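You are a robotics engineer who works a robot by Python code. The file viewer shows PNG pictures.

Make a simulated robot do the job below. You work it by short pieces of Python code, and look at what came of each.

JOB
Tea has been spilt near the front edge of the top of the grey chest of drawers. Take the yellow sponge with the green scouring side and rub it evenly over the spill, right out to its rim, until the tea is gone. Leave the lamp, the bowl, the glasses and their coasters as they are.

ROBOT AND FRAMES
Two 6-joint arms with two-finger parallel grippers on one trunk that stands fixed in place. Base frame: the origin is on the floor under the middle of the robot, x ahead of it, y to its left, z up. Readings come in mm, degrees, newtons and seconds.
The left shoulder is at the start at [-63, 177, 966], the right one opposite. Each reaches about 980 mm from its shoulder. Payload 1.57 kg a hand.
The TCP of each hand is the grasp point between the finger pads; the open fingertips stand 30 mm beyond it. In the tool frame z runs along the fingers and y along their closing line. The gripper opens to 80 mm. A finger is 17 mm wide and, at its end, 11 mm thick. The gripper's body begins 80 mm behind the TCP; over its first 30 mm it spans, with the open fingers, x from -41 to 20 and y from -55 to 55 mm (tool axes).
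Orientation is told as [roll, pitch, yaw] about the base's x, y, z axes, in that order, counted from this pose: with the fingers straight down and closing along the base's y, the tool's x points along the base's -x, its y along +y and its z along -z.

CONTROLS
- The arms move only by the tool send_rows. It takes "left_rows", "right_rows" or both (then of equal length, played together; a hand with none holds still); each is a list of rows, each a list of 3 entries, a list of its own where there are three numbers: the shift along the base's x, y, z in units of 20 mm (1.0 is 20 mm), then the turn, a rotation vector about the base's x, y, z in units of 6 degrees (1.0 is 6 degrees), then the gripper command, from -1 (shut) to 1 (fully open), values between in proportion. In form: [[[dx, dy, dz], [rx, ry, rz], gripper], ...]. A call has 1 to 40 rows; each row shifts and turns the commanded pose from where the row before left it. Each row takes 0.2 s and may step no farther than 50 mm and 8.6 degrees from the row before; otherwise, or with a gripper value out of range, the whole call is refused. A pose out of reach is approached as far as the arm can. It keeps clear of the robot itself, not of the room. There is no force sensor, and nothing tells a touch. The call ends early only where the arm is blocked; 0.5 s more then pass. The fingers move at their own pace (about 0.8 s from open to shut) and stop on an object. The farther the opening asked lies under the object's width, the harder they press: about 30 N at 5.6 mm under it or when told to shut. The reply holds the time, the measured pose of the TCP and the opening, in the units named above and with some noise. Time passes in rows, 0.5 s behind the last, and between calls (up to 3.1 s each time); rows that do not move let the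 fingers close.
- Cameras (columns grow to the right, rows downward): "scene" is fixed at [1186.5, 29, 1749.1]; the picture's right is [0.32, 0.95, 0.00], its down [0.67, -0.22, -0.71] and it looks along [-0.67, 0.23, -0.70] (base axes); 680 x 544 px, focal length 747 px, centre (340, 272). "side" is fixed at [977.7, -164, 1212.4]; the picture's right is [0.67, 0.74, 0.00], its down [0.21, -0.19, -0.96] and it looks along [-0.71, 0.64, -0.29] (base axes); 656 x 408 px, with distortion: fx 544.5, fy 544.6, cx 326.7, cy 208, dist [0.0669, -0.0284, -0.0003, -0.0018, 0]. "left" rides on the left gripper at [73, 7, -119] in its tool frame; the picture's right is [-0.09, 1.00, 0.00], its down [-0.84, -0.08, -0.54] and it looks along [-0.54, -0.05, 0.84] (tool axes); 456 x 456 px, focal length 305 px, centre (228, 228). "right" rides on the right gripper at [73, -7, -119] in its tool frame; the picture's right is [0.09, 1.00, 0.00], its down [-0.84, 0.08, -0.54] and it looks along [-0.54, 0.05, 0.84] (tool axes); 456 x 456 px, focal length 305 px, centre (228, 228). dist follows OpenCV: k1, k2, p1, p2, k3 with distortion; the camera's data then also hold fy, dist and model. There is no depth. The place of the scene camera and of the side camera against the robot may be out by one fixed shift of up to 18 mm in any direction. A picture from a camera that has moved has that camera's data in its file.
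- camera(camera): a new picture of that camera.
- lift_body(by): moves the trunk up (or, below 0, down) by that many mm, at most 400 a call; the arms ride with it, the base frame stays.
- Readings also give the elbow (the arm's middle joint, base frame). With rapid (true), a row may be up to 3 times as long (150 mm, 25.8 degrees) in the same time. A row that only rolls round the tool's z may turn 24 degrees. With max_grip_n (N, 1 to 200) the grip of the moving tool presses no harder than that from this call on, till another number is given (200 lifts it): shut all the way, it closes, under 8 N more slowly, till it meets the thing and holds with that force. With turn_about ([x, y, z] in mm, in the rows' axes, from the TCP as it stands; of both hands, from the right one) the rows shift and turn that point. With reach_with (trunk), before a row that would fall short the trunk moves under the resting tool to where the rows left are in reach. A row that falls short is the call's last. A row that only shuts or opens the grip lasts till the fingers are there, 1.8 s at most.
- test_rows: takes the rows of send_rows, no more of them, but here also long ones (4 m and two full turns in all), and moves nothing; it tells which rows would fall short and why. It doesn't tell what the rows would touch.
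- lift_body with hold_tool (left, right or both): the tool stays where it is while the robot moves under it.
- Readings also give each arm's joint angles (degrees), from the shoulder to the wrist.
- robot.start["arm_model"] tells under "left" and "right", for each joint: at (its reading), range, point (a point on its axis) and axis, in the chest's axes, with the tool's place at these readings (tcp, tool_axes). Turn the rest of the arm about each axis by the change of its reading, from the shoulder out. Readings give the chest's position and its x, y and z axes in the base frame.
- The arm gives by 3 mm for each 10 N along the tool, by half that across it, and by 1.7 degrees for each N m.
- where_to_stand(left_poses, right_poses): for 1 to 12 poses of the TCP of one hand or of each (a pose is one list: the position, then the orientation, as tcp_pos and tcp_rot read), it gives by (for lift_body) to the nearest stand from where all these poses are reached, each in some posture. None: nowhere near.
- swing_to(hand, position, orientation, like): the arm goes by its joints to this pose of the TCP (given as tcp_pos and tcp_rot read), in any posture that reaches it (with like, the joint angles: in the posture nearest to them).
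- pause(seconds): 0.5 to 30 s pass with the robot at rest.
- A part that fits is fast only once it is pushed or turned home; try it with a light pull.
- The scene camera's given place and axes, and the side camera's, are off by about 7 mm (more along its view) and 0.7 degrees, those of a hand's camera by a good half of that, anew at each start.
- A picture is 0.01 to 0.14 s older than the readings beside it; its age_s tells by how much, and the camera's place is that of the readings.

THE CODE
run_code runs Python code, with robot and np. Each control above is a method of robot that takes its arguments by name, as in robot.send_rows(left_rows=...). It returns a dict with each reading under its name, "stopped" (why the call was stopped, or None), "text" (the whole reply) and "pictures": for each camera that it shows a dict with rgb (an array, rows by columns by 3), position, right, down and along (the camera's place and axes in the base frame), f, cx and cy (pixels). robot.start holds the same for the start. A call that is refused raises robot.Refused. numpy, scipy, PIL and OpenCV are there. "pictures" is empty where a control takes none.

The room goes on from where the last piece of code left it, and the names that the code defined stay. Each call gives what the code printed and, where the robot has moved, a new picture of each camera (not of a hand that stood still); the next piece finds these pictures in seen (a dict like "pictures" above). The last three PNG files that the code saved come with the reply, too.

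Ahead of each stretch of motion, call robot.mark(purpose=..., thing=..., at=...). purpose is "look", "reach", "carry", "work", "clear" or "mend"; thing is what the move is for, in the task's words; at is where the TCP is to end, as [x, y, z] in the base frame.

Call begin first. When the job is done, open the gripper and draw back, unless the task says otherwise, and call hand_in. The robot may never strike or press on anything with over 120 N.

Request:
begin()

```text
The code runs in /workdir/runs/start0.
time: 0.0
left_tcp_pos: [302.8, 450.6, 1031.3]
left_tcp_rot: [-0.1, 0.1, 0.0]
left_gripper_width: 80.3
left_joint angles: [41.0, 0.2, 0.0, 90.6, 6.1, 83.1, -41.3]
left_elbow: [-8.0, 176.4, 1306.6]
right_tcp_pos: [521.7, 25.7, 1045.8]
right_tcp_rot: [0.0, 0.0, 0.0]
right_gripper_width: 79.8
right_joint angles: [-20.9, 28.2, 0.0, 74.0, -3.3, 81.4, 21.1]
right_elbow: [135.2, -120.1, 1240.9]
trunk travel left (down, up): [-250.0, 78.0]
chest position: [-92.0, 0.6, 970.7]
chest axes: [[0.9871, 0.0004, -0.1601], [-0.0004, 1.0, 0.0], [0.1601, 0.0001, 0.9871]]
at 0 s; pictures: scene, right, left, side
```

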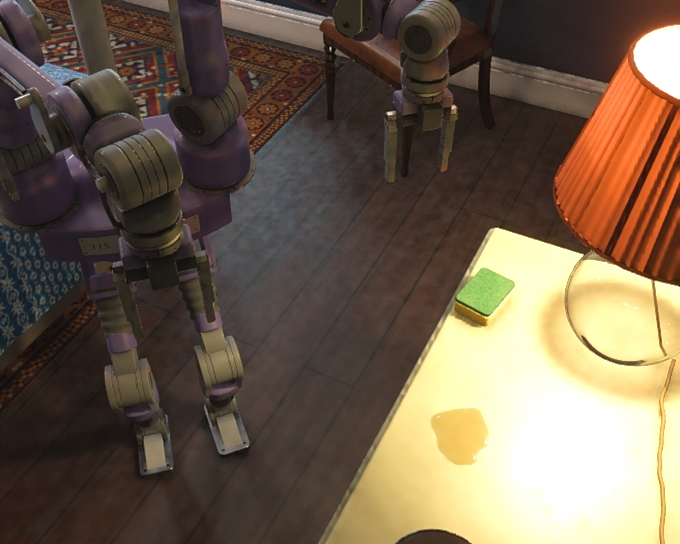

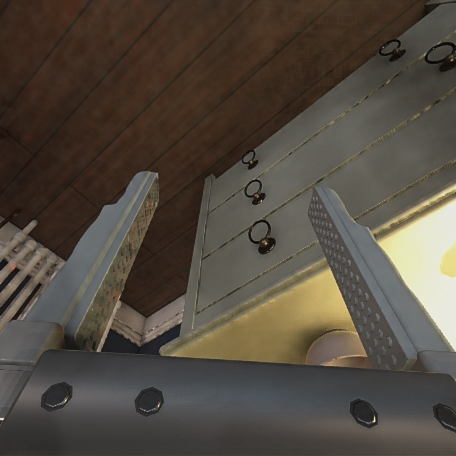

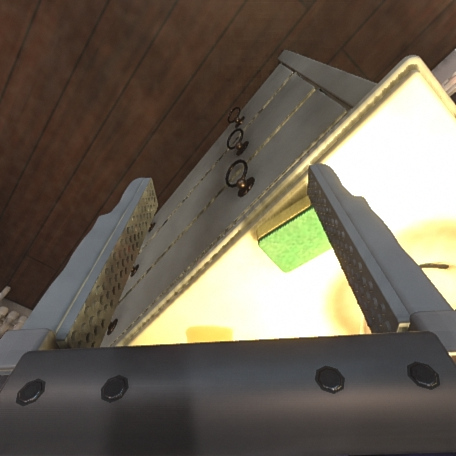

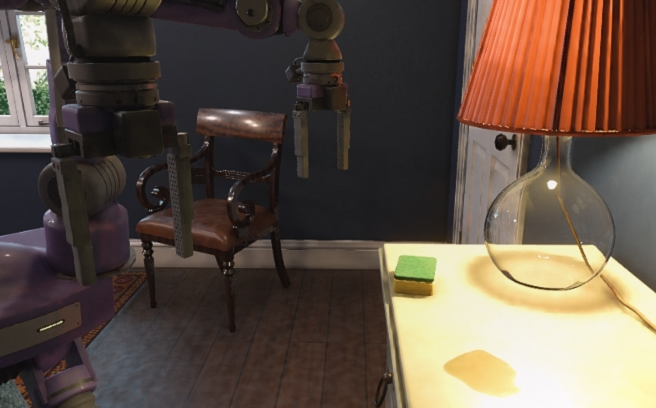

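```python
import json, cv2
from PIL import Image
S=robot.start
print(S.keys())
for k,p in S['pictures'].items():
    print(k,{a:(b if a!='rgb' else b.shape) for a,b in p.items()})
    Image.fromarray(p['rgb']).save(f'start_{k}.png')
print(S['arm_model'])
def crop(p,box,sc,name):
    im=Image.fromarray(p['rgb']).crop(box)
    im=im.resize((im.width*sc,im.height*sc),Image.BICUBIC); im.save(name)
P=S['pictures']
crop(P['scene'],(400,210,560,350),6,'a.png')
crop(P['side'],(360,220,480,320),8,'b.png')
crop(P['left'],(220,150,380,300),6,'c.png')
```

```text
dict_keys(['stopped', 'text', 'time', 'left_tcp_pos', 'left_tcp_rot', 'left_gripper_width', 'left_joint angles', 'left_elbow', 'right_tcp_pos', 'right_tcp_rot', 'right_gripper_width', 'right_joint angles', 'right_elbow', 'trunk travel left (down, up)', 'chest position', 'chest axes', 'pictures', 'arm_model'])
scene {'position': array([1186.5,   29. , 1749.1]), 'right': array([0.3199, 0.9475, 0.    ]), 'down': array([ 0.6653, -0.2246, -0.7119]), 'along': array([-0.6745,  0.2277, -0.7022]), 'f': 747.3, 'cx': 340.0, 'cy': 272.0, 'age_s': 0.04, 'rgb': (544, 680, 3)}
right {'position': array([ 448.8,   17. , 1164.2]), 'right': array([-9.300e-02,  9.957e-01, -4.000e-04]), 'down': array([0.8365, 0.0782, 0.5424]), 'along': array([ 0.5401,  0.0501, -0.8401]), 'f': 305.4, 'cx': 228.0, 'cy': 228.0, 'age_s': 0.027, 'rgb': (456, 456, 3)}
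left {'position': array([ 229.3,  457.6, 1148.9]), 'right': array([ 9.150e-02,  9.958e-01, -2.000e-04]), 'down': array([ 0.8375, -0.0768,  0.5411]), 'along': array([ 0.5388, -0.0497, -0.841 ]), 'f': 305.4, 'cx': 228.0, 'cy': 228.0, 'age_s': 0.028, 'rgb': (456, 456, 3)}
side {'position': array([ 977.7, -164. , 1212.4]), 'right': array([0.6738, 0.739 , 0.    ]), 'down': array([ 0.2138, -0.1949, -0.9572]), 'along': array([-0.7073,  0.6449, -0.2893]), 'f': 544.5, 'cx': 326.7, 'cy': 208.0, 'fy': 544.6, 'dist': array([ 0.0669, -0.0284, -0.0003, -0.0018,  0.    ]), 'model': 'radial', 'age_s': 0.036, 'rgb': (408, 656, 3)}
{'left': {'at': [40.96, 0.16, 0.0, 90.6, 6.06, 83.05, -41.31], 'range': [[-129.0, 129.0], [-52.0, 84.0], [0.0, 0.0], [28.0, 167.0], [-164.0, 164.0], [-115.0, 115.0], [-172.0, 172.0]], 'point': [[30.0, 176.6, -161.9], [30.0, 176.6, 0.0], [30.2, 176.7, 103.0], [30.7, 177.2, 343.2], [269.9, 384.8, 339.9], [345.5, 450.4, 339.9], [355.9, 450.4, 275.7]], 'axis': [[0.0, 0.0, 1.0], [0.0, 0.0, 0.0], [0.0, 0.0, 0.0], [0.0, 0.0, 0.0], [-0.7552, -0.6555, 0.0], [-0.6519, 0.7509, -0.1057], [-0.1601, -0.0001, 0.9871]], 'slides': [False, False, False, False, False, False, False], 'tcp': [380.7, 450.4, 122.7], 'tool_axes': [[-0.9871, -0.0004, -0.1601], [-0.0004, 1.0, 0.0], [0.1601, 0.0001, -0.9871]]}, 'right': {'at': [-20.89, 28.23, 0.0, 73.96, -3.31, 81.39, 21.11], 'range': [[-129.0, 129.0], [-52.0, 84.0], [0.0, 0.0], [28.0, 167.0], [-164.0, 164.0], [-115.0, 115.0], [-172.0, 172.0]], 'point': [[30.0, -176.6, -161.9], [30.0, -176.6, 0.0], [75.5, -159.2, 90.7], [181.7, -118.7, 302.4], [466.1, -10.1, 389.9], [559.5, 25.5, 389.9], [570.0, 25.5, 325.7]], 'axis': [[0.0, 0.0, -1.0], [0.0, 0.0, 0.0], [0.0, 0.0, 0.0], [0.0, 0.0, 0.0], [0.9343, 0.3566, 0.0], [-0.356, 0.9327, -0.0578], [0.1602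, 0.0, -0.9871]], 'slides': [False, False, False, False, False, False, False], 'tcp': [594.8, 25.5, 172.7], 'tool_axes': [[-0.9871, -0.0005, -0.1602], [-0.0005, 1.0, -0.0001], [0.1602, 0.0, -0.9871]]}}
at 0 s; pictures: a.png, b.png, c.png
```

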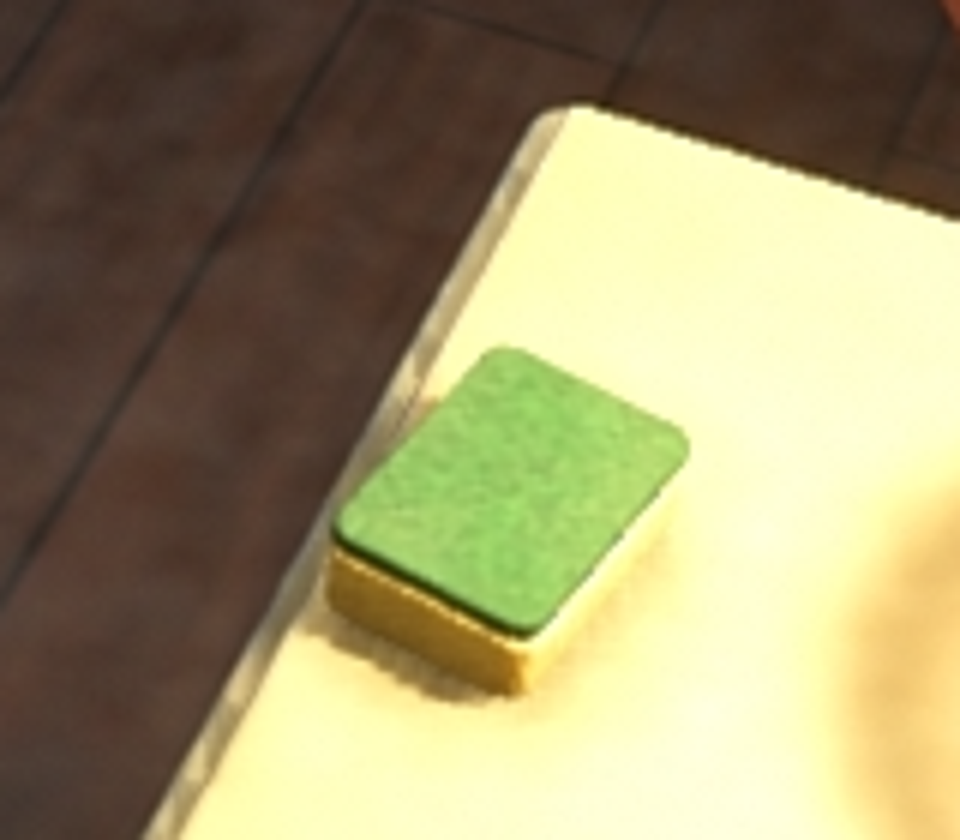

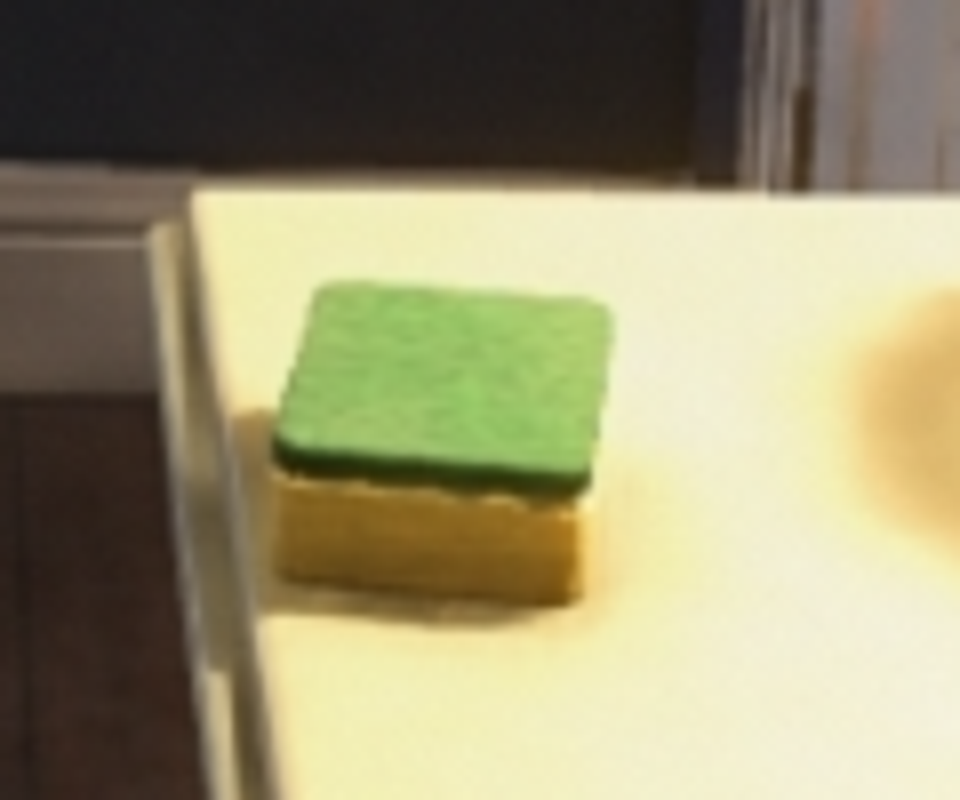

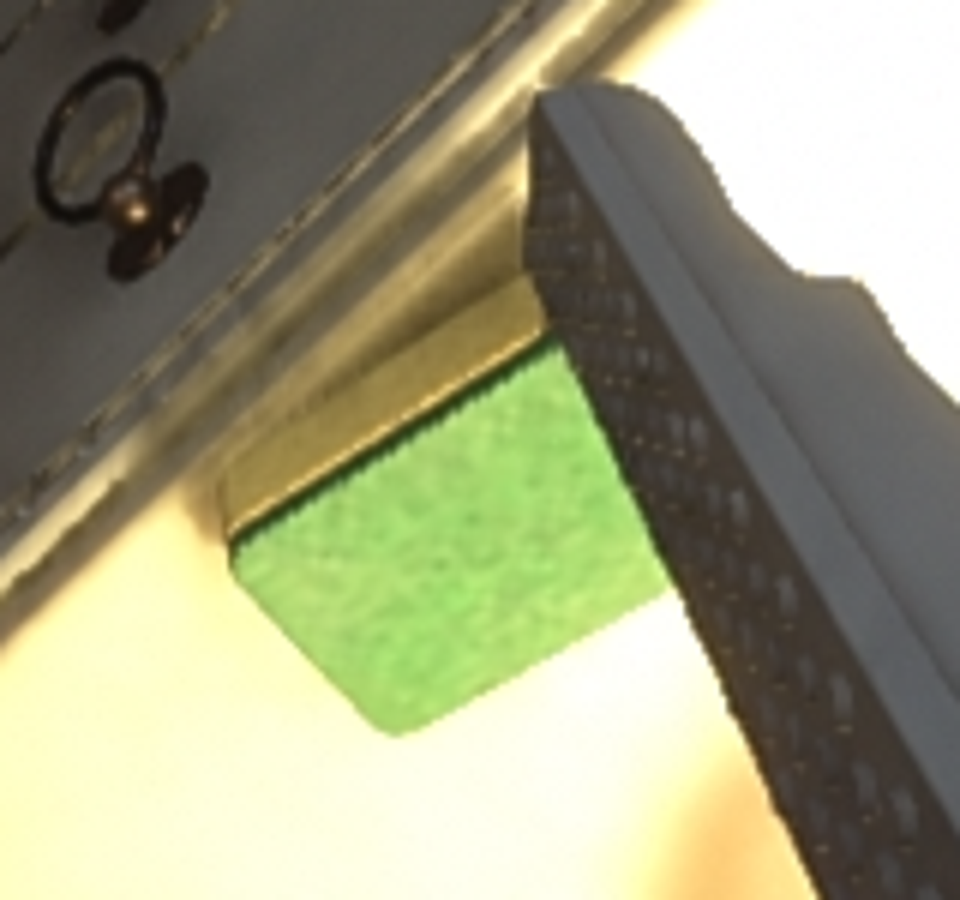

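```python
def ray(p,u,v):
    if 'dist' in p:
        K=np.array([[p['f'],0,p['cx']],[0,p['fy'],p['cy']],[0,0,1]])
        x,y=cv2.undistortPoints(np.array([[[u,v]]],float),K,np.array(p['dist'],float))[0,0]
    else:
        x=(u-p['cx'])/p['f']; y=(v-p['cy'])/p['f']
    d=x*np.array(p['right'])+y*np.array(p['down'])+np.array(p['along'])
    return np.array(p['position'],float),d/np.linalg.norm(d)
def proj(p,X):
    d=np.array(X,float)-p['position']
    x=d@p['right']/(d@p['along']); y=d@p['down']/(d@p['along'])
    if 'dist' in p:
        k1,k2,p1,p2,k3=p['dist']; r2=x*x+y*y; s=1+k1*r2+k2*r2*r2+k3*r2**3
        x,y=x*s+2*p1*x*y+p2*(r2+2*x*x), y*s+p1*(r2+2*y*y)+2*p2*x*y
    return np.array([p['cx']+p['f']*x,p['cy']+p.get('fy',p['f'])*y])
def tri(rs):
    A=np.zeros((3,3));b=np.zeros(3)
    for o,d in rs:
        M=np.eye(3)-np.outer(d,d);A+=M;b+=M@o
    X=np.linalg.solve(A,b)
    return X,[round(float(np.linalg.norm(np.cross(X-o,d))),1) for o,d in rs]
def onz(p,u,v,z):
    o,d=ray(p,u,v); return o+d*(z-o[2])/d[2]
np.set_printoptions(precision=1,suppress=True)
sc=lambda X,Y:(400+X/6,210+Y/6)
sd=lambda X,Y:(360+X/8,220+Y/8)
lf=lambda X,Y:(220+X/6,150+Y/6)
pts={'NL':(sc(325,530),sd(272,445),lf(222,560)),
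'NR':(sc(535,635),sd(592,478),lf(390,745)),
'FR':(sc(700,435),sd(616,300),None),
'FL':(sc(497,337),sd(320,280),None),
'NRb':(sc(520,697),sd(580,604),None),
'NLb':(sc(325,610),sd(275,578),lf(220,470)),
'corner':(sc(570,100),sd(190,190),(417,57))}
for n,(a,b,c) in pts.items():
    rs=[ray(P['scene'],*a),ray(P['side'],*b)]
    print(n,tri(rs), tri(rs+[ray(P['left'],*c)]) if c else '', tri([rs[0],ray(P['left'],*c)]) if c else '')
crop(P['scene'],(400,380,520,490),8,'a.png')
crop(P['side'],(420,330,540,408),8,'b.png')
crop(P['left'],(0,0,456,456),2,'c.png')
```

```text
NL (array([434.1, 484.1, 840.9]), [0.4, 0.4]) (array([444.3, 474.5, 850.4]), [4.5, 3.5, 2.1]) (array([444.6, 475.1, 853.3]), [2.8, 2.8])
NR (array([487.3, 522.4, 839.7]), [0.4, 0.4]) (array([497.6, 510.1, 850. ]), [5.9, 3.2, 3.5]) (array([497.9, 510.5, 852.6]), [4.4, 4.4])
FR (array([435.4, 600.1, 842.3]), [0.4, 0.4])  
FL (array([378.8, 564.8, 839.8]), [0.3, 0.3])  
NRb (array([484.6, 524. , 810.1]), [0.0, 0.0])  
NLb (array([435.5, 486.4, 809.7]), [1.4, 1.4]) (array([444.5, 477.2, 818.5]), [4.8, 2.8, 2.5]) (array([445.2, 477.9, 820.3]), [3.5, 3.5])
corner (array([258. , 655.9, 805.5]), [0.1, 0.1]) (array([267.5, 644.3, 811.7]), [6.3, 0.8, 6.2]) (array([267.4, 643.7, 812.8]), [6.2, 6.2])
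at 0 s; pictures: a.png, b.png, c.png
```

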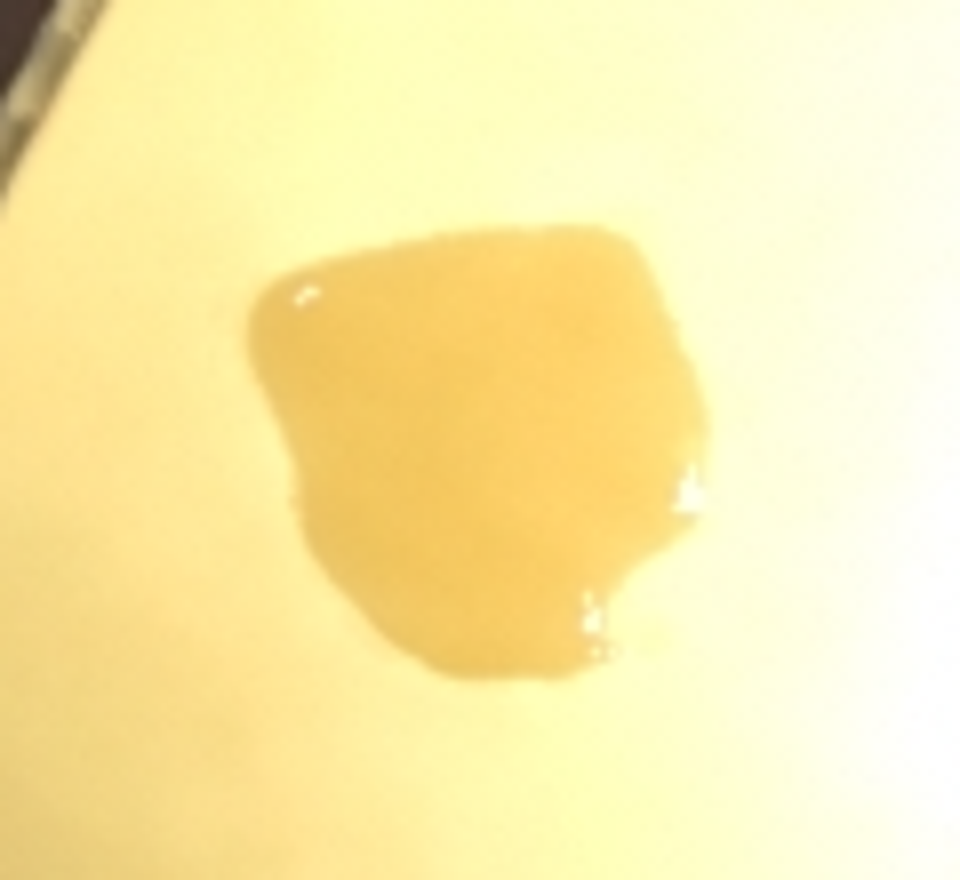

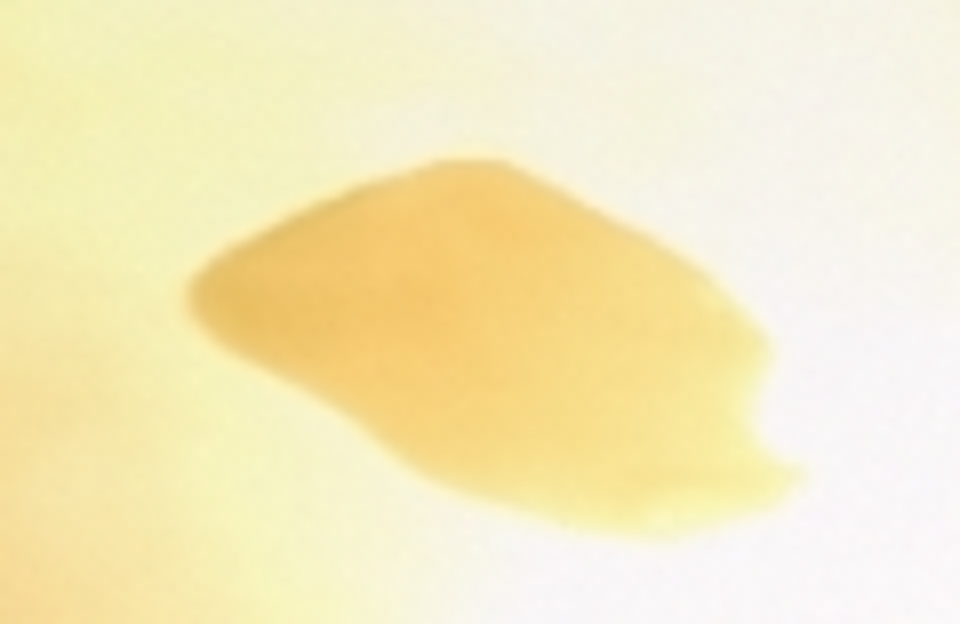

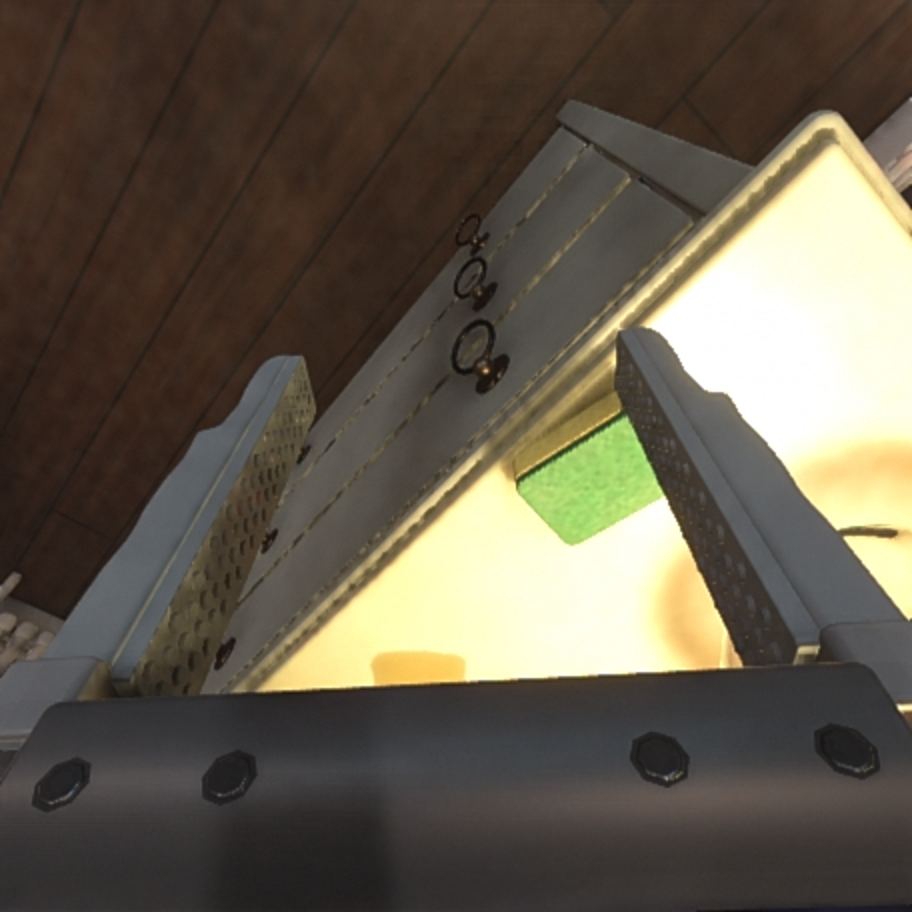

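```python
from PIL import ImageDraw
from scipy.spatial.transform import Rotation as Rot
R0=np.diag([-1.,1,-1])
def Rof(rpy): return Rot.from_euler('xyz',rpy,degrees=True).as_matrix()@R0
def tipsof(r,h):
    R=Rof(r[h+'_tcp_rot']); t=np.array(r[h+'_tcp_pos']); w=r[h+'_gripper_width']/2
    return [t+R@np.array([x,s*y,30]) for s in(-1,1) for y in (w,w+11) for x in (-8.5,8.5)]
def cropm(p,box,sc,name,pts=(),col='red',ret=False):
    im=Image.fromarray(p['rgb']).crop(box)
    im=im.resize((im.width*sc,im.height*sc),Image.BICUBIC)
    d=ImageDraw.Draw(im)
    for X in pts:
        u,v=proj(p,X); x=(u-box[0])*sc;y=(v-box[1])*sc
        d.ellipse([x-2,y-2,x+2,y+2],fill=col)
    if ret: return im
    im.save(name)
def hcat(ims,name):
    W=sum(i.width for i in ims);H=max(i.height for i in ims)
    o=Image.new('RGB',(W,H));x=0
    for i in ims:o.paste(i,(x,0));x+=i.width
    o.save(name)
def gam(p,g=0.6):
    q=dict(p);q['rgb']=(255*(p['rgb']/255.)**g).astype(np.uint8);return q
T=tipsof(S,'left')+tipsof(S,'right')
hcat([cropm(gam(P['scene']),(370,100,470,200),8,'',T,ret=True),cropm(gam(P['side']),(280,100,365,200),8,'',T,ret=True)],'a.png')
cropm(gam(P['scene']),(105,250,235,360),8,'b.png',T)
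cropm(gam(P['side']),(55,190,215,310),7,'c.png',T)
```

```text
at 0 s; pictures: a.png, b.png, c.png
```

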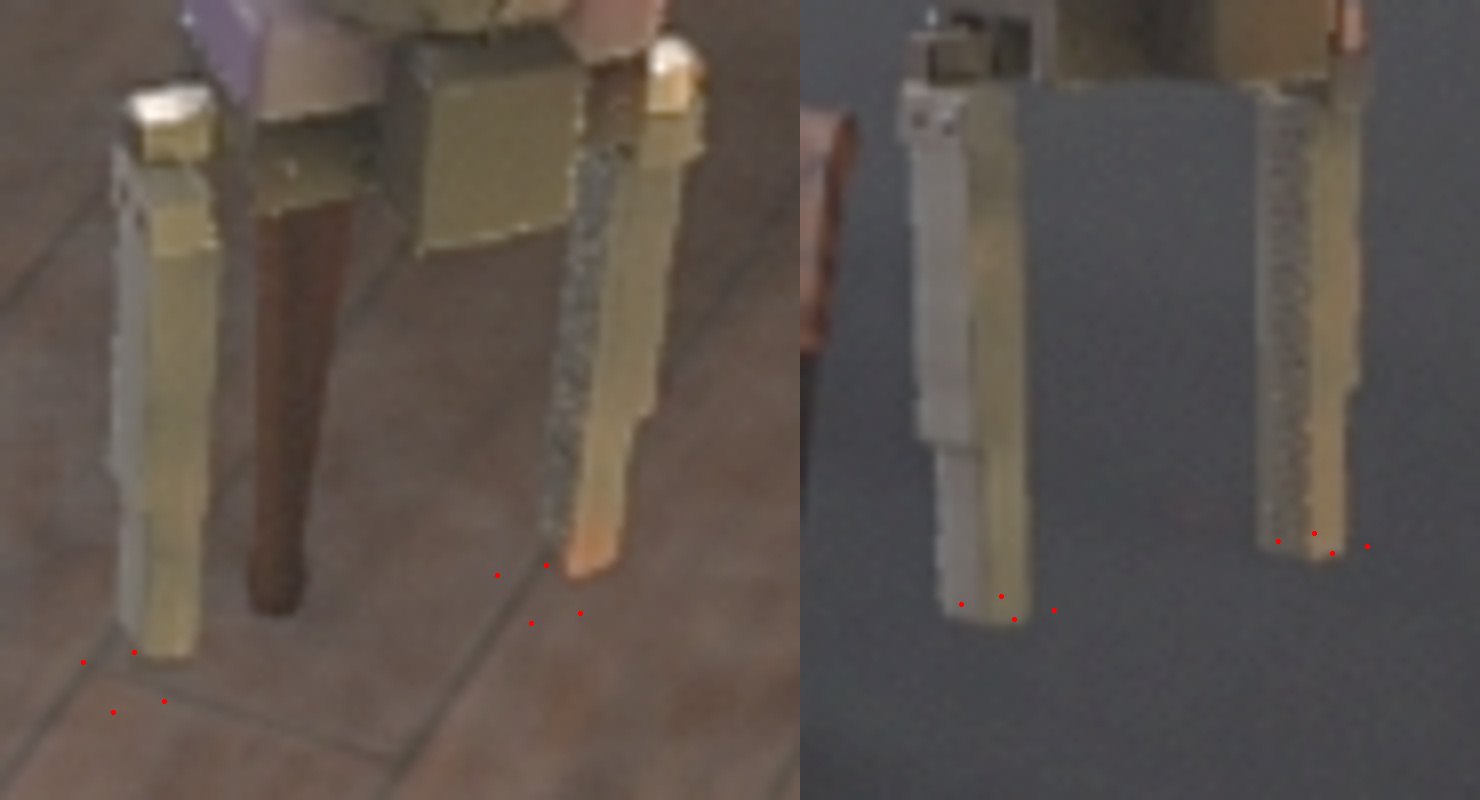

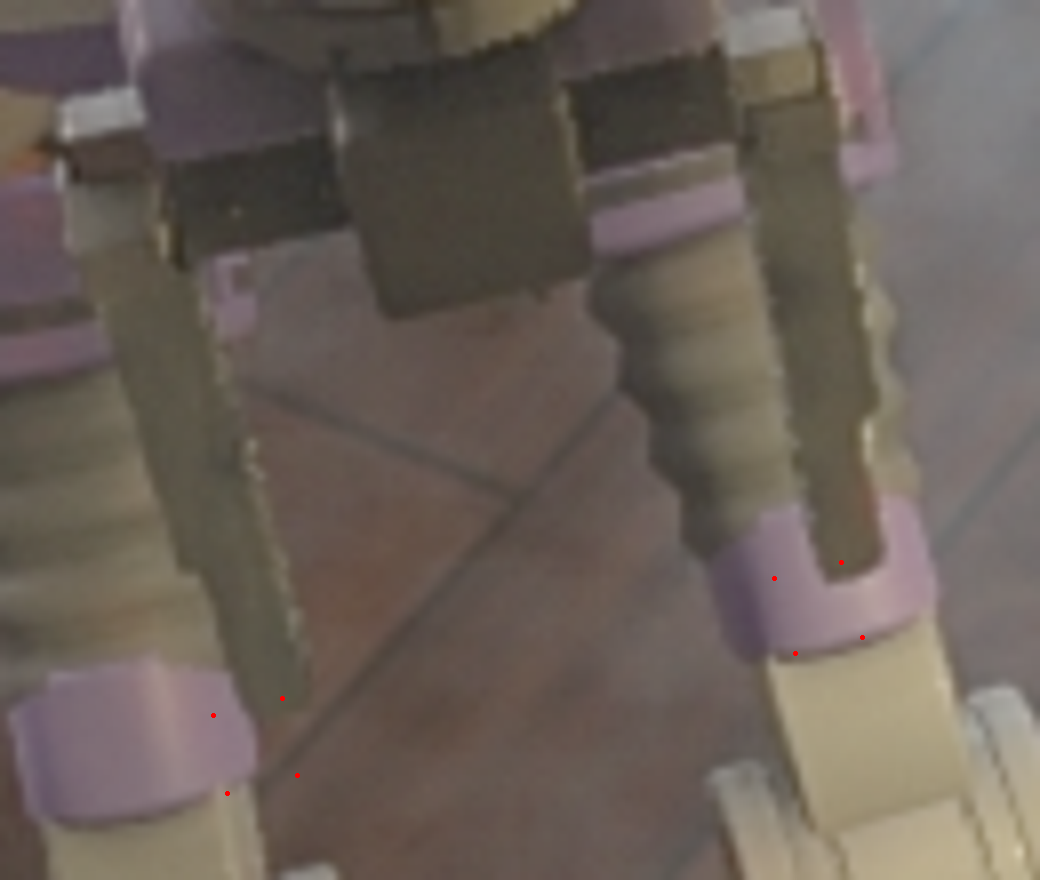

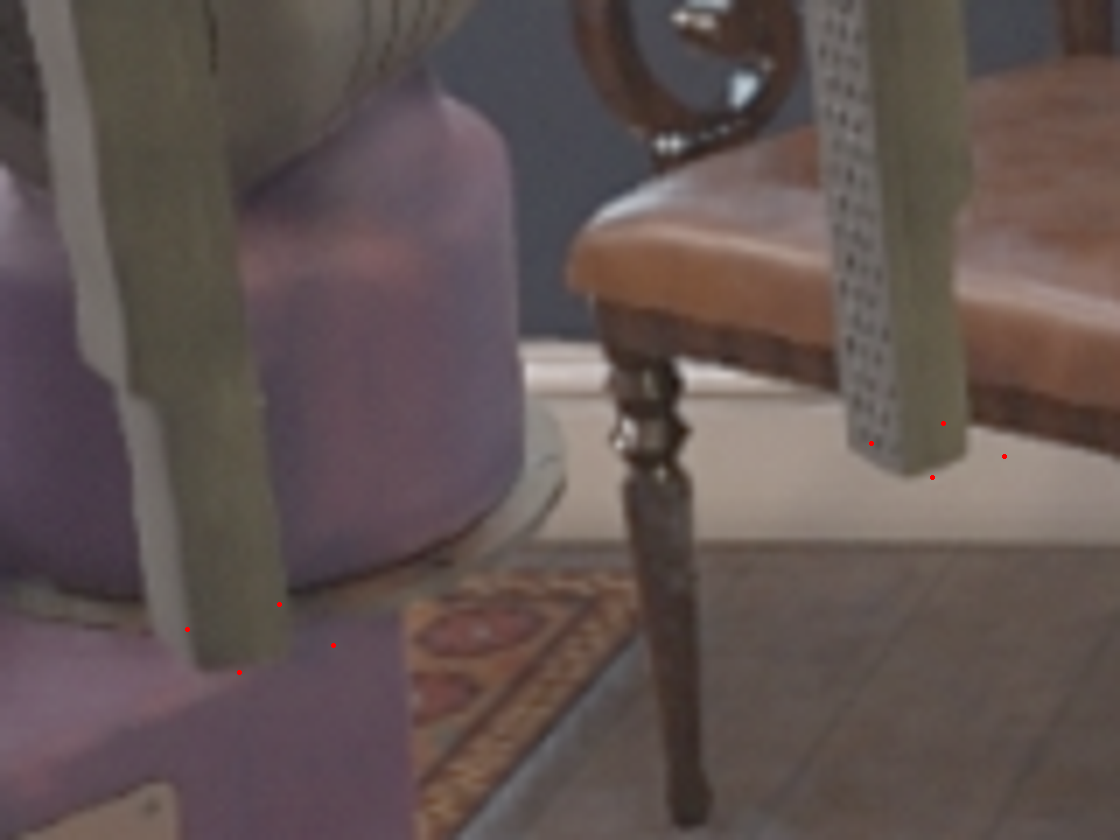

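```python
from scipy.optimize import least_squares
Tl=tipsof(S,'left');Tr=tipsof(S,'right')
def ctr(T,i): return np.mean(T[4*i:4*i+4],0)
known=[]
for cam,T,offs in [('scene',Tl,[(3.9,-6.4),(4.7,-5.7)]),('scene',Tr,[(2.5,-9.2),(3.3,-8.6)]),('side',Tl,[(-2.9,0.8),(-2.6,1.1)]),('side',Tr,[(-6,0),(-4.2,0.1)])]:
    for i in (0,1):
        X=ctr(T,i); known.append((cam,P[cam],X,proj(P[cam],X)+offs[i],0.7))
def corr(p,dx,dr):
    q=dict(p); R=Rot.from_rotvec(np.radians(dr)).as_matrix()
    q['position']=p['position']+dx
    for k in('right','down','along'): q[k]=R@p[k]
    return q
def corr_hand(p,dx,dr):
    B=np.array([p['right'],p['down'],p['along']]).T
    return corr(p,B@dx,B@dr)
def getcam(x,cam,p):
    if cam=='scene': return corr(p,x[0:3]+x[3:6],x[6:9])
    if cam=='side': return corr(p,x[0:3]+x[9:12],x[12:15])
    if cam=='left': return corr_hand(p,x[15:18],x[18:21])
    if cam=='right': return corr_hand(p,x[21:24],x[24:27])
sig=np.array([9]*3+[4]*3+[.4]*3+[4]*3+[.4]*3+[2.5]*3+[.25]*3+[2.5]*3+[.25]*3,float)
obs={}
for n,(a,b,c) in pts.items():
    obs[n]=[('scene',P['scene'],a,0.8),('side',P['side'],b,0.8)]+([('left',P['left'],c,1.2)] if c else [])
obs['corner'][2]=('left',P['left'],(417,68),2.5)
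obs['spA']=[('scene',P['scene'],(400+255/8,380+305/8),1),('side',P['side'],(420+190/8,330+292/8),1),('left',P['left'],(187,327.5),1.5)]
obs['spB']=[('scene',P['scene'],(400+620/8,380+232/8),1),('side',P['side'],(420+485/8,330+158/8),1.2),('left',P['left'],(231,328),1.5)]
def solve():
    names=list(obs)
    X0=[tri([ray(p,*uv) for c,p,uv,s in obs[n]])[0] for n in names]
    def res(v):
        x=v[:27];r=list(x/sig)
        for c,p,X,uv,s in known: r+=list((proj(getcam(x,c,p),X)-uv)/s)
        for i,n in enumerate(names):
            for c,p,uv,s in obs[n]: r+=list((proj(getcam(x,c,p),v[27+3*i:30+3*i])-uv)/s)
        return np.array(r)
    so=least_squares(res,np.r_[np.zeros(27),np.ravel(X0)])
    C=np.linalg.inv(so.jac.T@so.jac); sd_=np.sqrt(np.diag(C))
    print('cost',so.cost,'max',np.abs(so.fun).max())
    with np.printoptions(precision=2): print(so.x[:27].reshape(-1,3))
    out={}
    for i,n in enumerate(names):
        out[n]=so.x[27+3*i:30+3*i];print(n,out[n],sd_[27+3*i:30+3*i])
    return so.x[:27],out
cal,XP=solve()
```

```text
cost 9.995116395542098 max 1.2608879420371721
[[ 3.72  0.16 -4.99]
 [-0.75 -3.01 -3.05]
 [ 0.17 -0.14  0.45]
 [ 1.48  3.04  2.06]
 [-0.09  0.43 -0.02]
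 [-0.89  2.8  -0.01]
 [-0.25 -0.02 -0.06]
 [ 0.   -0.   -0.  ]
 [ 0.    0.    0.  ]]
NL [450.5 470.4 850.3] [1.9 1.7 1.9]
NR [503.5 506.2 850.1] [1.8 1.8 2. ]
FR [451.5 583.1 851.9] [3.1 3.2 3.1]
FL [397.5 547.2 850.7] [3.3 3.  3. ]
NRb [499.7 509.  820.1] [2.9 2.9 3.2]
NLb [450.6 473.2 818.7] [1.9 1.7 2. ]
corner [279.5 635.5 818. ] [2.6 2.5 2.6]
spA [634.8 353.2 820.3] [2.  2.  2.5]
spB [642.  424.1 819.2] [2.  2.1 2.6]
at 0 s; pictures: none, as the robot has not moved
```

```python
C={k:getcam(cal,k,P[k]) for k in P}
ZT=819.5
# front edge
for uv in [(495,228),(424+0,350),(400+105/8,380),(400,380+195/8),(330,540)]:
    print('edge',onz(C['scene'],*uv,ZT))
for uv in [(360+190/8,220+190/8),(360+300/8,220+795/8),(410,405)]:
    print('edge side',onz(C['side'],*uv,ZT))
# spill outline
o8=[(250,320),(280,280),(350,255),(450,235),(590,225),(635,245),(675,330),(708,420),(700,515),(630,575),(605,655),(560,680),(460,680),(400,645),(340,590),(303,530),(295,460),(265,380)]
spill=np.array([onz(C['scene'],400+x/8,380+y/8,ZT) for x,y in o8]);print(spill, spill.mean(0))
# shade rim circle fit
rim_sc=[(555,187),(557,205),(570,228),(598,254),(630,270),(676,283)]
rim_sd=[(458,120),(475,127),(520,132),(580,135),(650,135)]
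def rr(v):
    r=[]
    for c,L in(('scene',rim_sc),('side',rim_sd)):
        for uv in L:
            X=onz(C[c],*uv,v[2]); r.append((np.hypot(*(X[:2]-v[:2]))-v[3])*(1 if c=='scene' else .2))
    return r
so=least_squares(rr,[600,700,1080,170]);print('shade',so.x,so.fun)
print('lamp neck',tri([ray(C['scene'],637,305),ray(C['side'],549,228)]))
for z in (850,880,900): print('bowl',z,onz(C['scene'],432,530,z),onz(C['scene'],395,543,z),onz(C['scene'],472,543,z))
crop(P['scene'],(340,0,680,544),2,'a.png')
crop(P['side'],(330,0,656,408),3,'b.png')
crop(P['right'],(228,180,456,400),4,'c.png')
```

```text
edge [283.8 632.3 819.5]
edge [513.8 392.3 819.5]
edge [563.3 353.5 819.5]
edge [599.  317.9 819.5]
edge [767.3 155.  819.5]
edge side [283.5 632.7 819.5]
edge side [513.1 406.9 819.5]
edge side [653.  264.3 819.5]
[[638.8 351.3 819.5]
 [632.5 359.9 819.5]
 [631.4 374.4 819.5]
 [633.1 393.8 819.5]
 [639.1 419.4 819.5]
 [645.8 425.4 819.5]
 [664.9 424.2 819.5]
 [684.2 421.4 819.5]
 [701.6 411.2 819.5]
 [708.8 394.  819.5]
 [722.  382.8 819.5]
 [724.  373.2 819.5]
 [718.6 356.7 819.5]
 [709.1 349.6 819.5]
 [695.7 344.1 819.5]
 [682.5 342.8 819.5]
 [668.8 347.2 819.5]
 [651.6 348.8 819.5]] [675.1 378.9 819.5]
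shade [ 583.1  699.2 1091.3  152.1] [ 0.  -0.2 -0.5  1.2 -0.2 -0.6  0.3  1.  -0.8 -1.1  1.9]
lamp neck (array([595.6, 695.8, 913.1]), [4.8, 4.8])
bowl 850 [808.6 276.6 850. ] [810.  226.2 850. ] [839.8 317.1 850. ]
bowl 880 [821.4 268.2 880. ] [822.8 219.5 880. ] [851.5 307.3 880. ]
bowl 900 [830.  262.6 900. ] [831.3 215.  900. ] [859.4 300.8 900. ]
at 0 s; pictures: a.png, b.png, c.png
```

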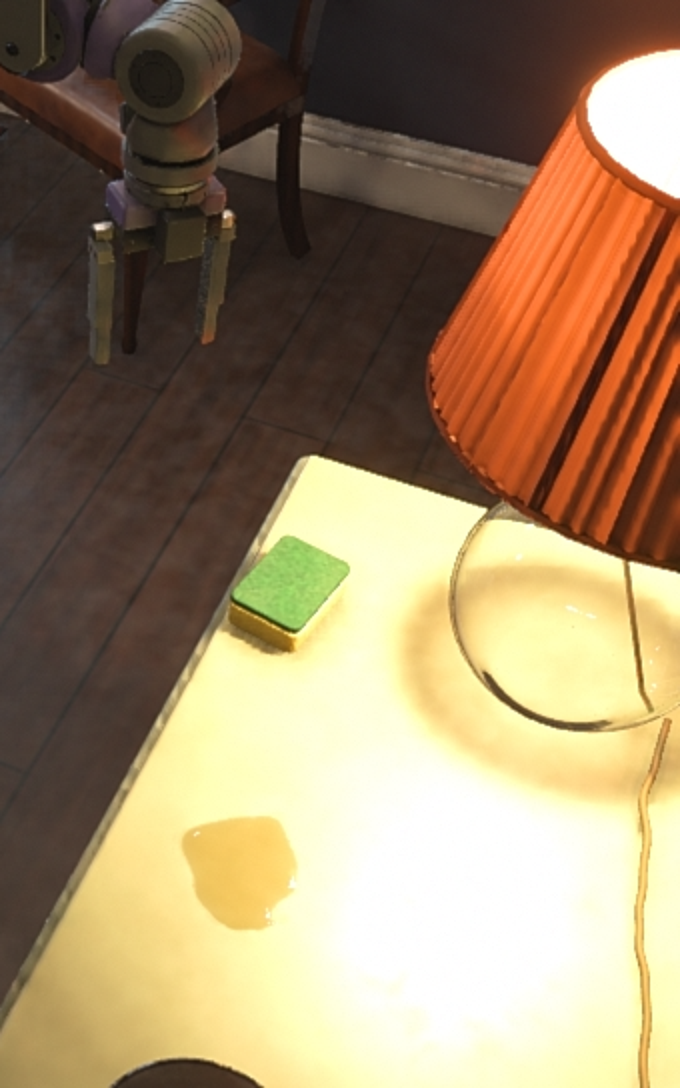

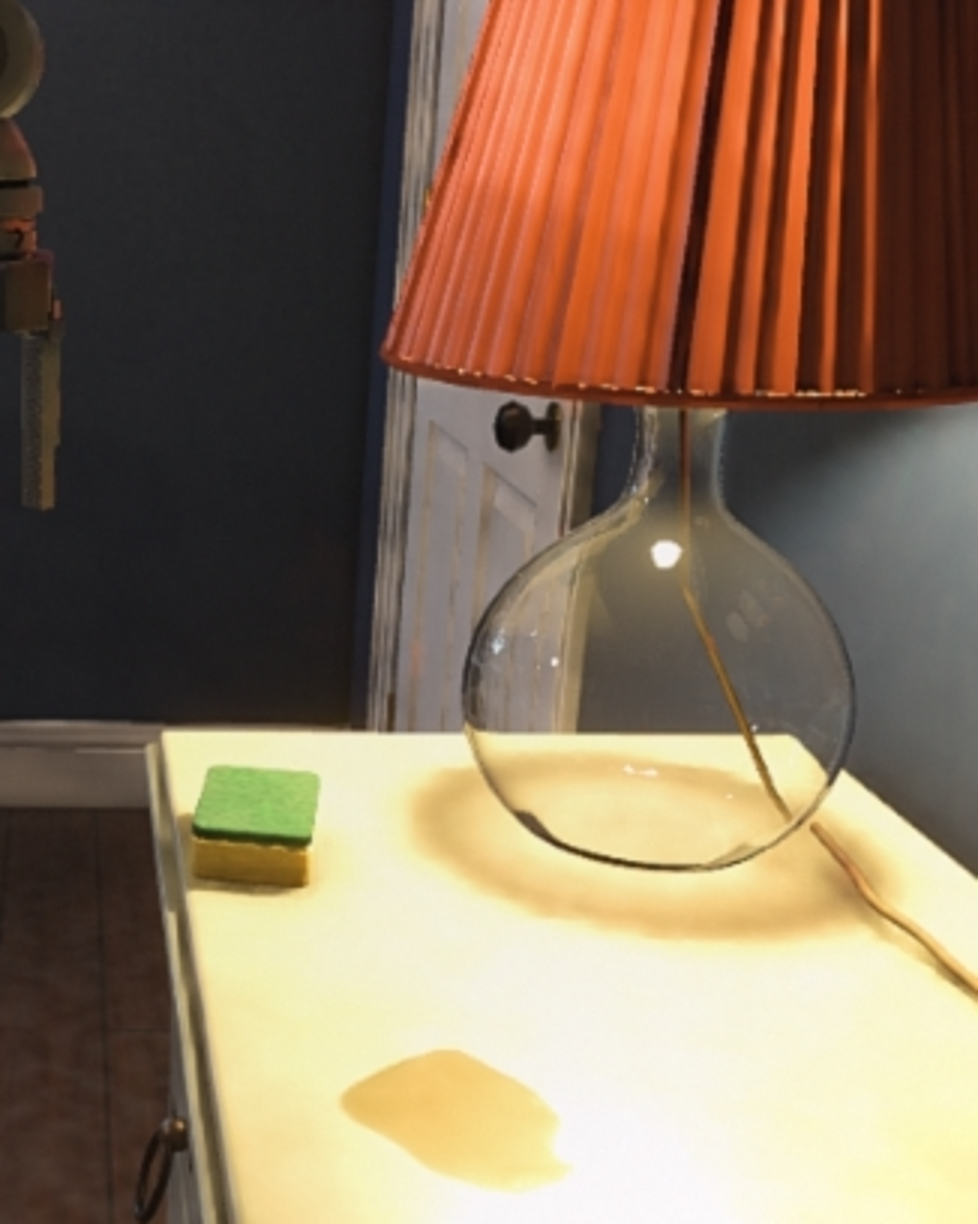

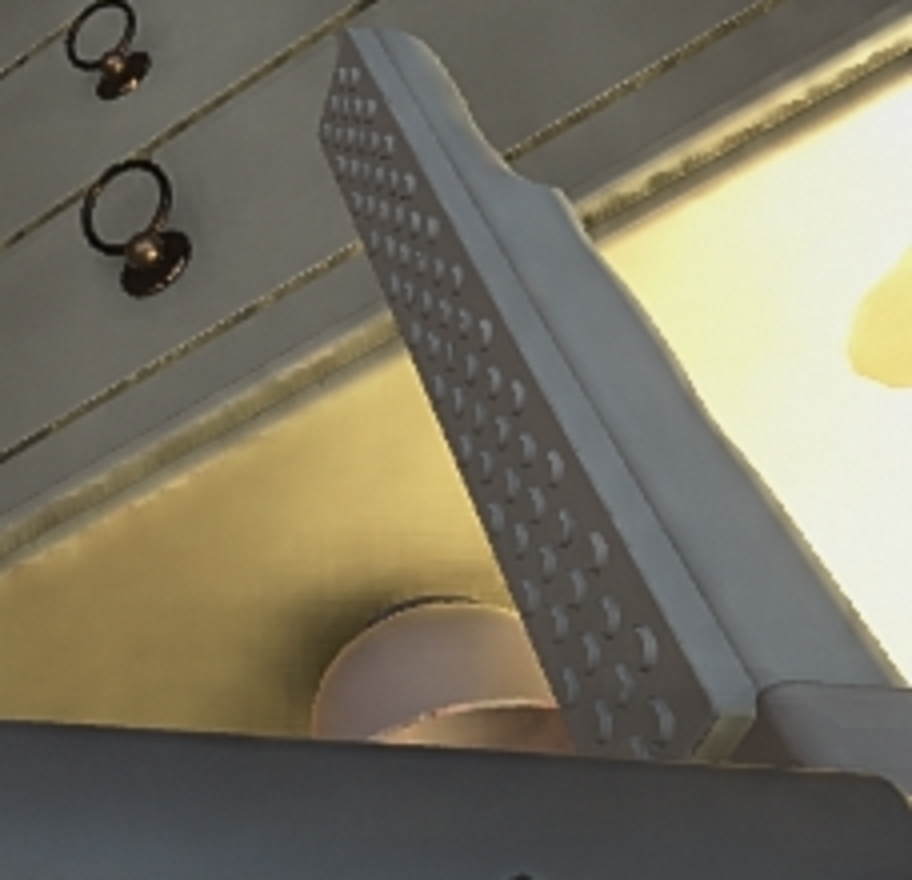

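```python
G=[451,527,860,0,0,-55.7]
for poses in ([G],[[675,380,858,0,0,-55.7]],[G,[675,380,858,0,0,-55.7],[725,380,858,0,0,-55.7],[700,425,858,0,0,-55.7],[725,340,858,0,0,-55.7]],
  [G,[750,380,858,0,0,-55.7],[720,440,858,0,0,-55.7],[750,340,900,0,0,-55.7]]):
    try:
        r=robot.where_to_stand(left_poses=poses); print({k:v for k,v in r.items() if k!='pictures'})
    except Exception as e: print(e)
def row(dp,dr=(0,0,0),g=1): return [list(map(float,np.array(dp)/20)),list(map(float,np.array(dr)/6)),float(g)]
t=np.array(S['left_tcp_pos'])
r=robot.test_rows(left_rows=[row(np.array([451,527,910])-t,(0,0,-55.7)),row([0,0,-50]),row([0,0,30]),row([150,-100,0]),row([50,-47,-30]),row([25,0,0]),row([25,0,0]),row([25,0,0])]);print(r['text'])
```

```text
{'stopped': None, 'text': 'by: 0.0', 'by': 0.0}
{'stopped': None, 'text': 'by: None', 'by': None}
{'stopped': None, 'text': 'by: None', 'by': None}
{'stopped': None, 'text': 'by: None', 'by': None}
left hand would fall short: row 6, 7, 8 (row 6: the arm is stretched; short by 22.0 mm and 0.0 degrees; no clear posture reaches the last pose from here; with reach_with the robot looks for a place from which the rows are in reach)
at 0 s; pictures: scene, side
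```

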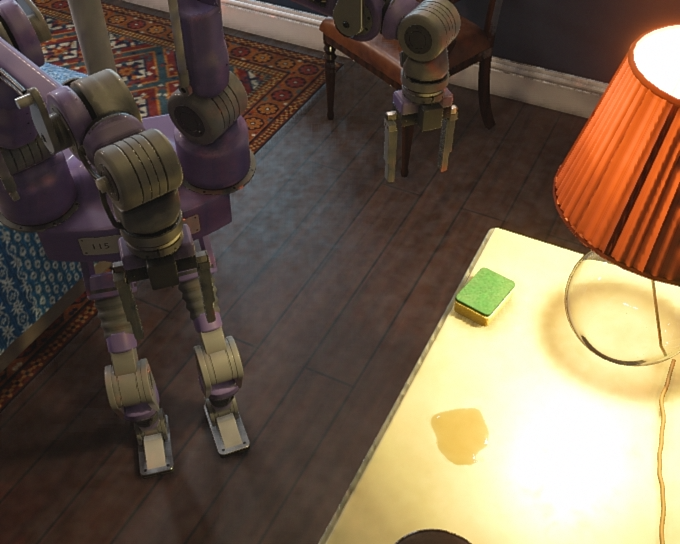

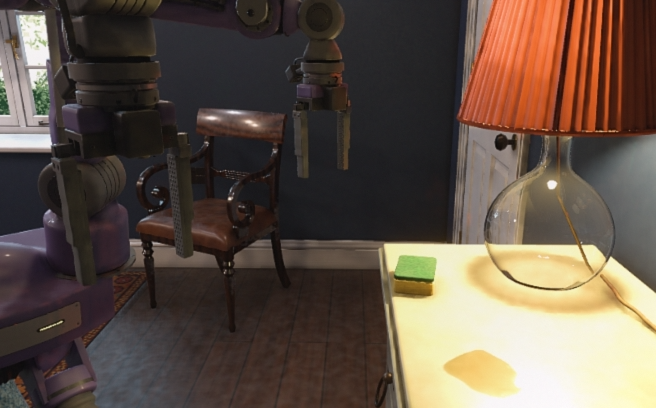

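```python
sh=so.x
circ=[np.array([sh[0]+sh[3]*np.cos(a),sh[1]+sh[3]*np.sin(a),sh[2]]) for a in np.radians(np.arange(0,360,6))]
hcat([cropm(gam(C['scene'],.8),(540,140,680,300),5,'',circ,'cyan',ret=True),cropm(gam(C['side'],.8),(440,70,656,170),4,'',circ,'cyan',ret=True)],'a.png')
def ring(c,r): return [np.array(c)+[r*np.cos(a),r*np.sin(a),0] for a in np.radians(np.arange(0,360,15))]
tl=np.array(S['left_tcp_pos'])
W=ring(tl+[0,0,218],40)+ring(tl+[0,0,150],40)+[tl+[0,0,218]]
hcat([cropm(gam(C['scene']),(320,0,480,190),4,'',W,'cyan',ret=True),cropm(gam(C['side']),(220,0,380,190),4,'',W,'cyan',ret=True)],'b.png')
cropm(gam(C['scene']),(0,0,280,350),3,'c.png')
for th in (25,30):
    poses=[[445,535,858,0,-th,-55.6]]+[[x,y,856,0,-th,yw] for x,y in[(730,380),(710,430),(620,340),(725,335)] for yw in (0,15)]
    print(th,robot.where_to_stand(left_poses=poses)['text'])
```

```text
25 by: None
30 by: 0.0
at 0 s; pictures: scene, side, a.png, b.png, c.png
```

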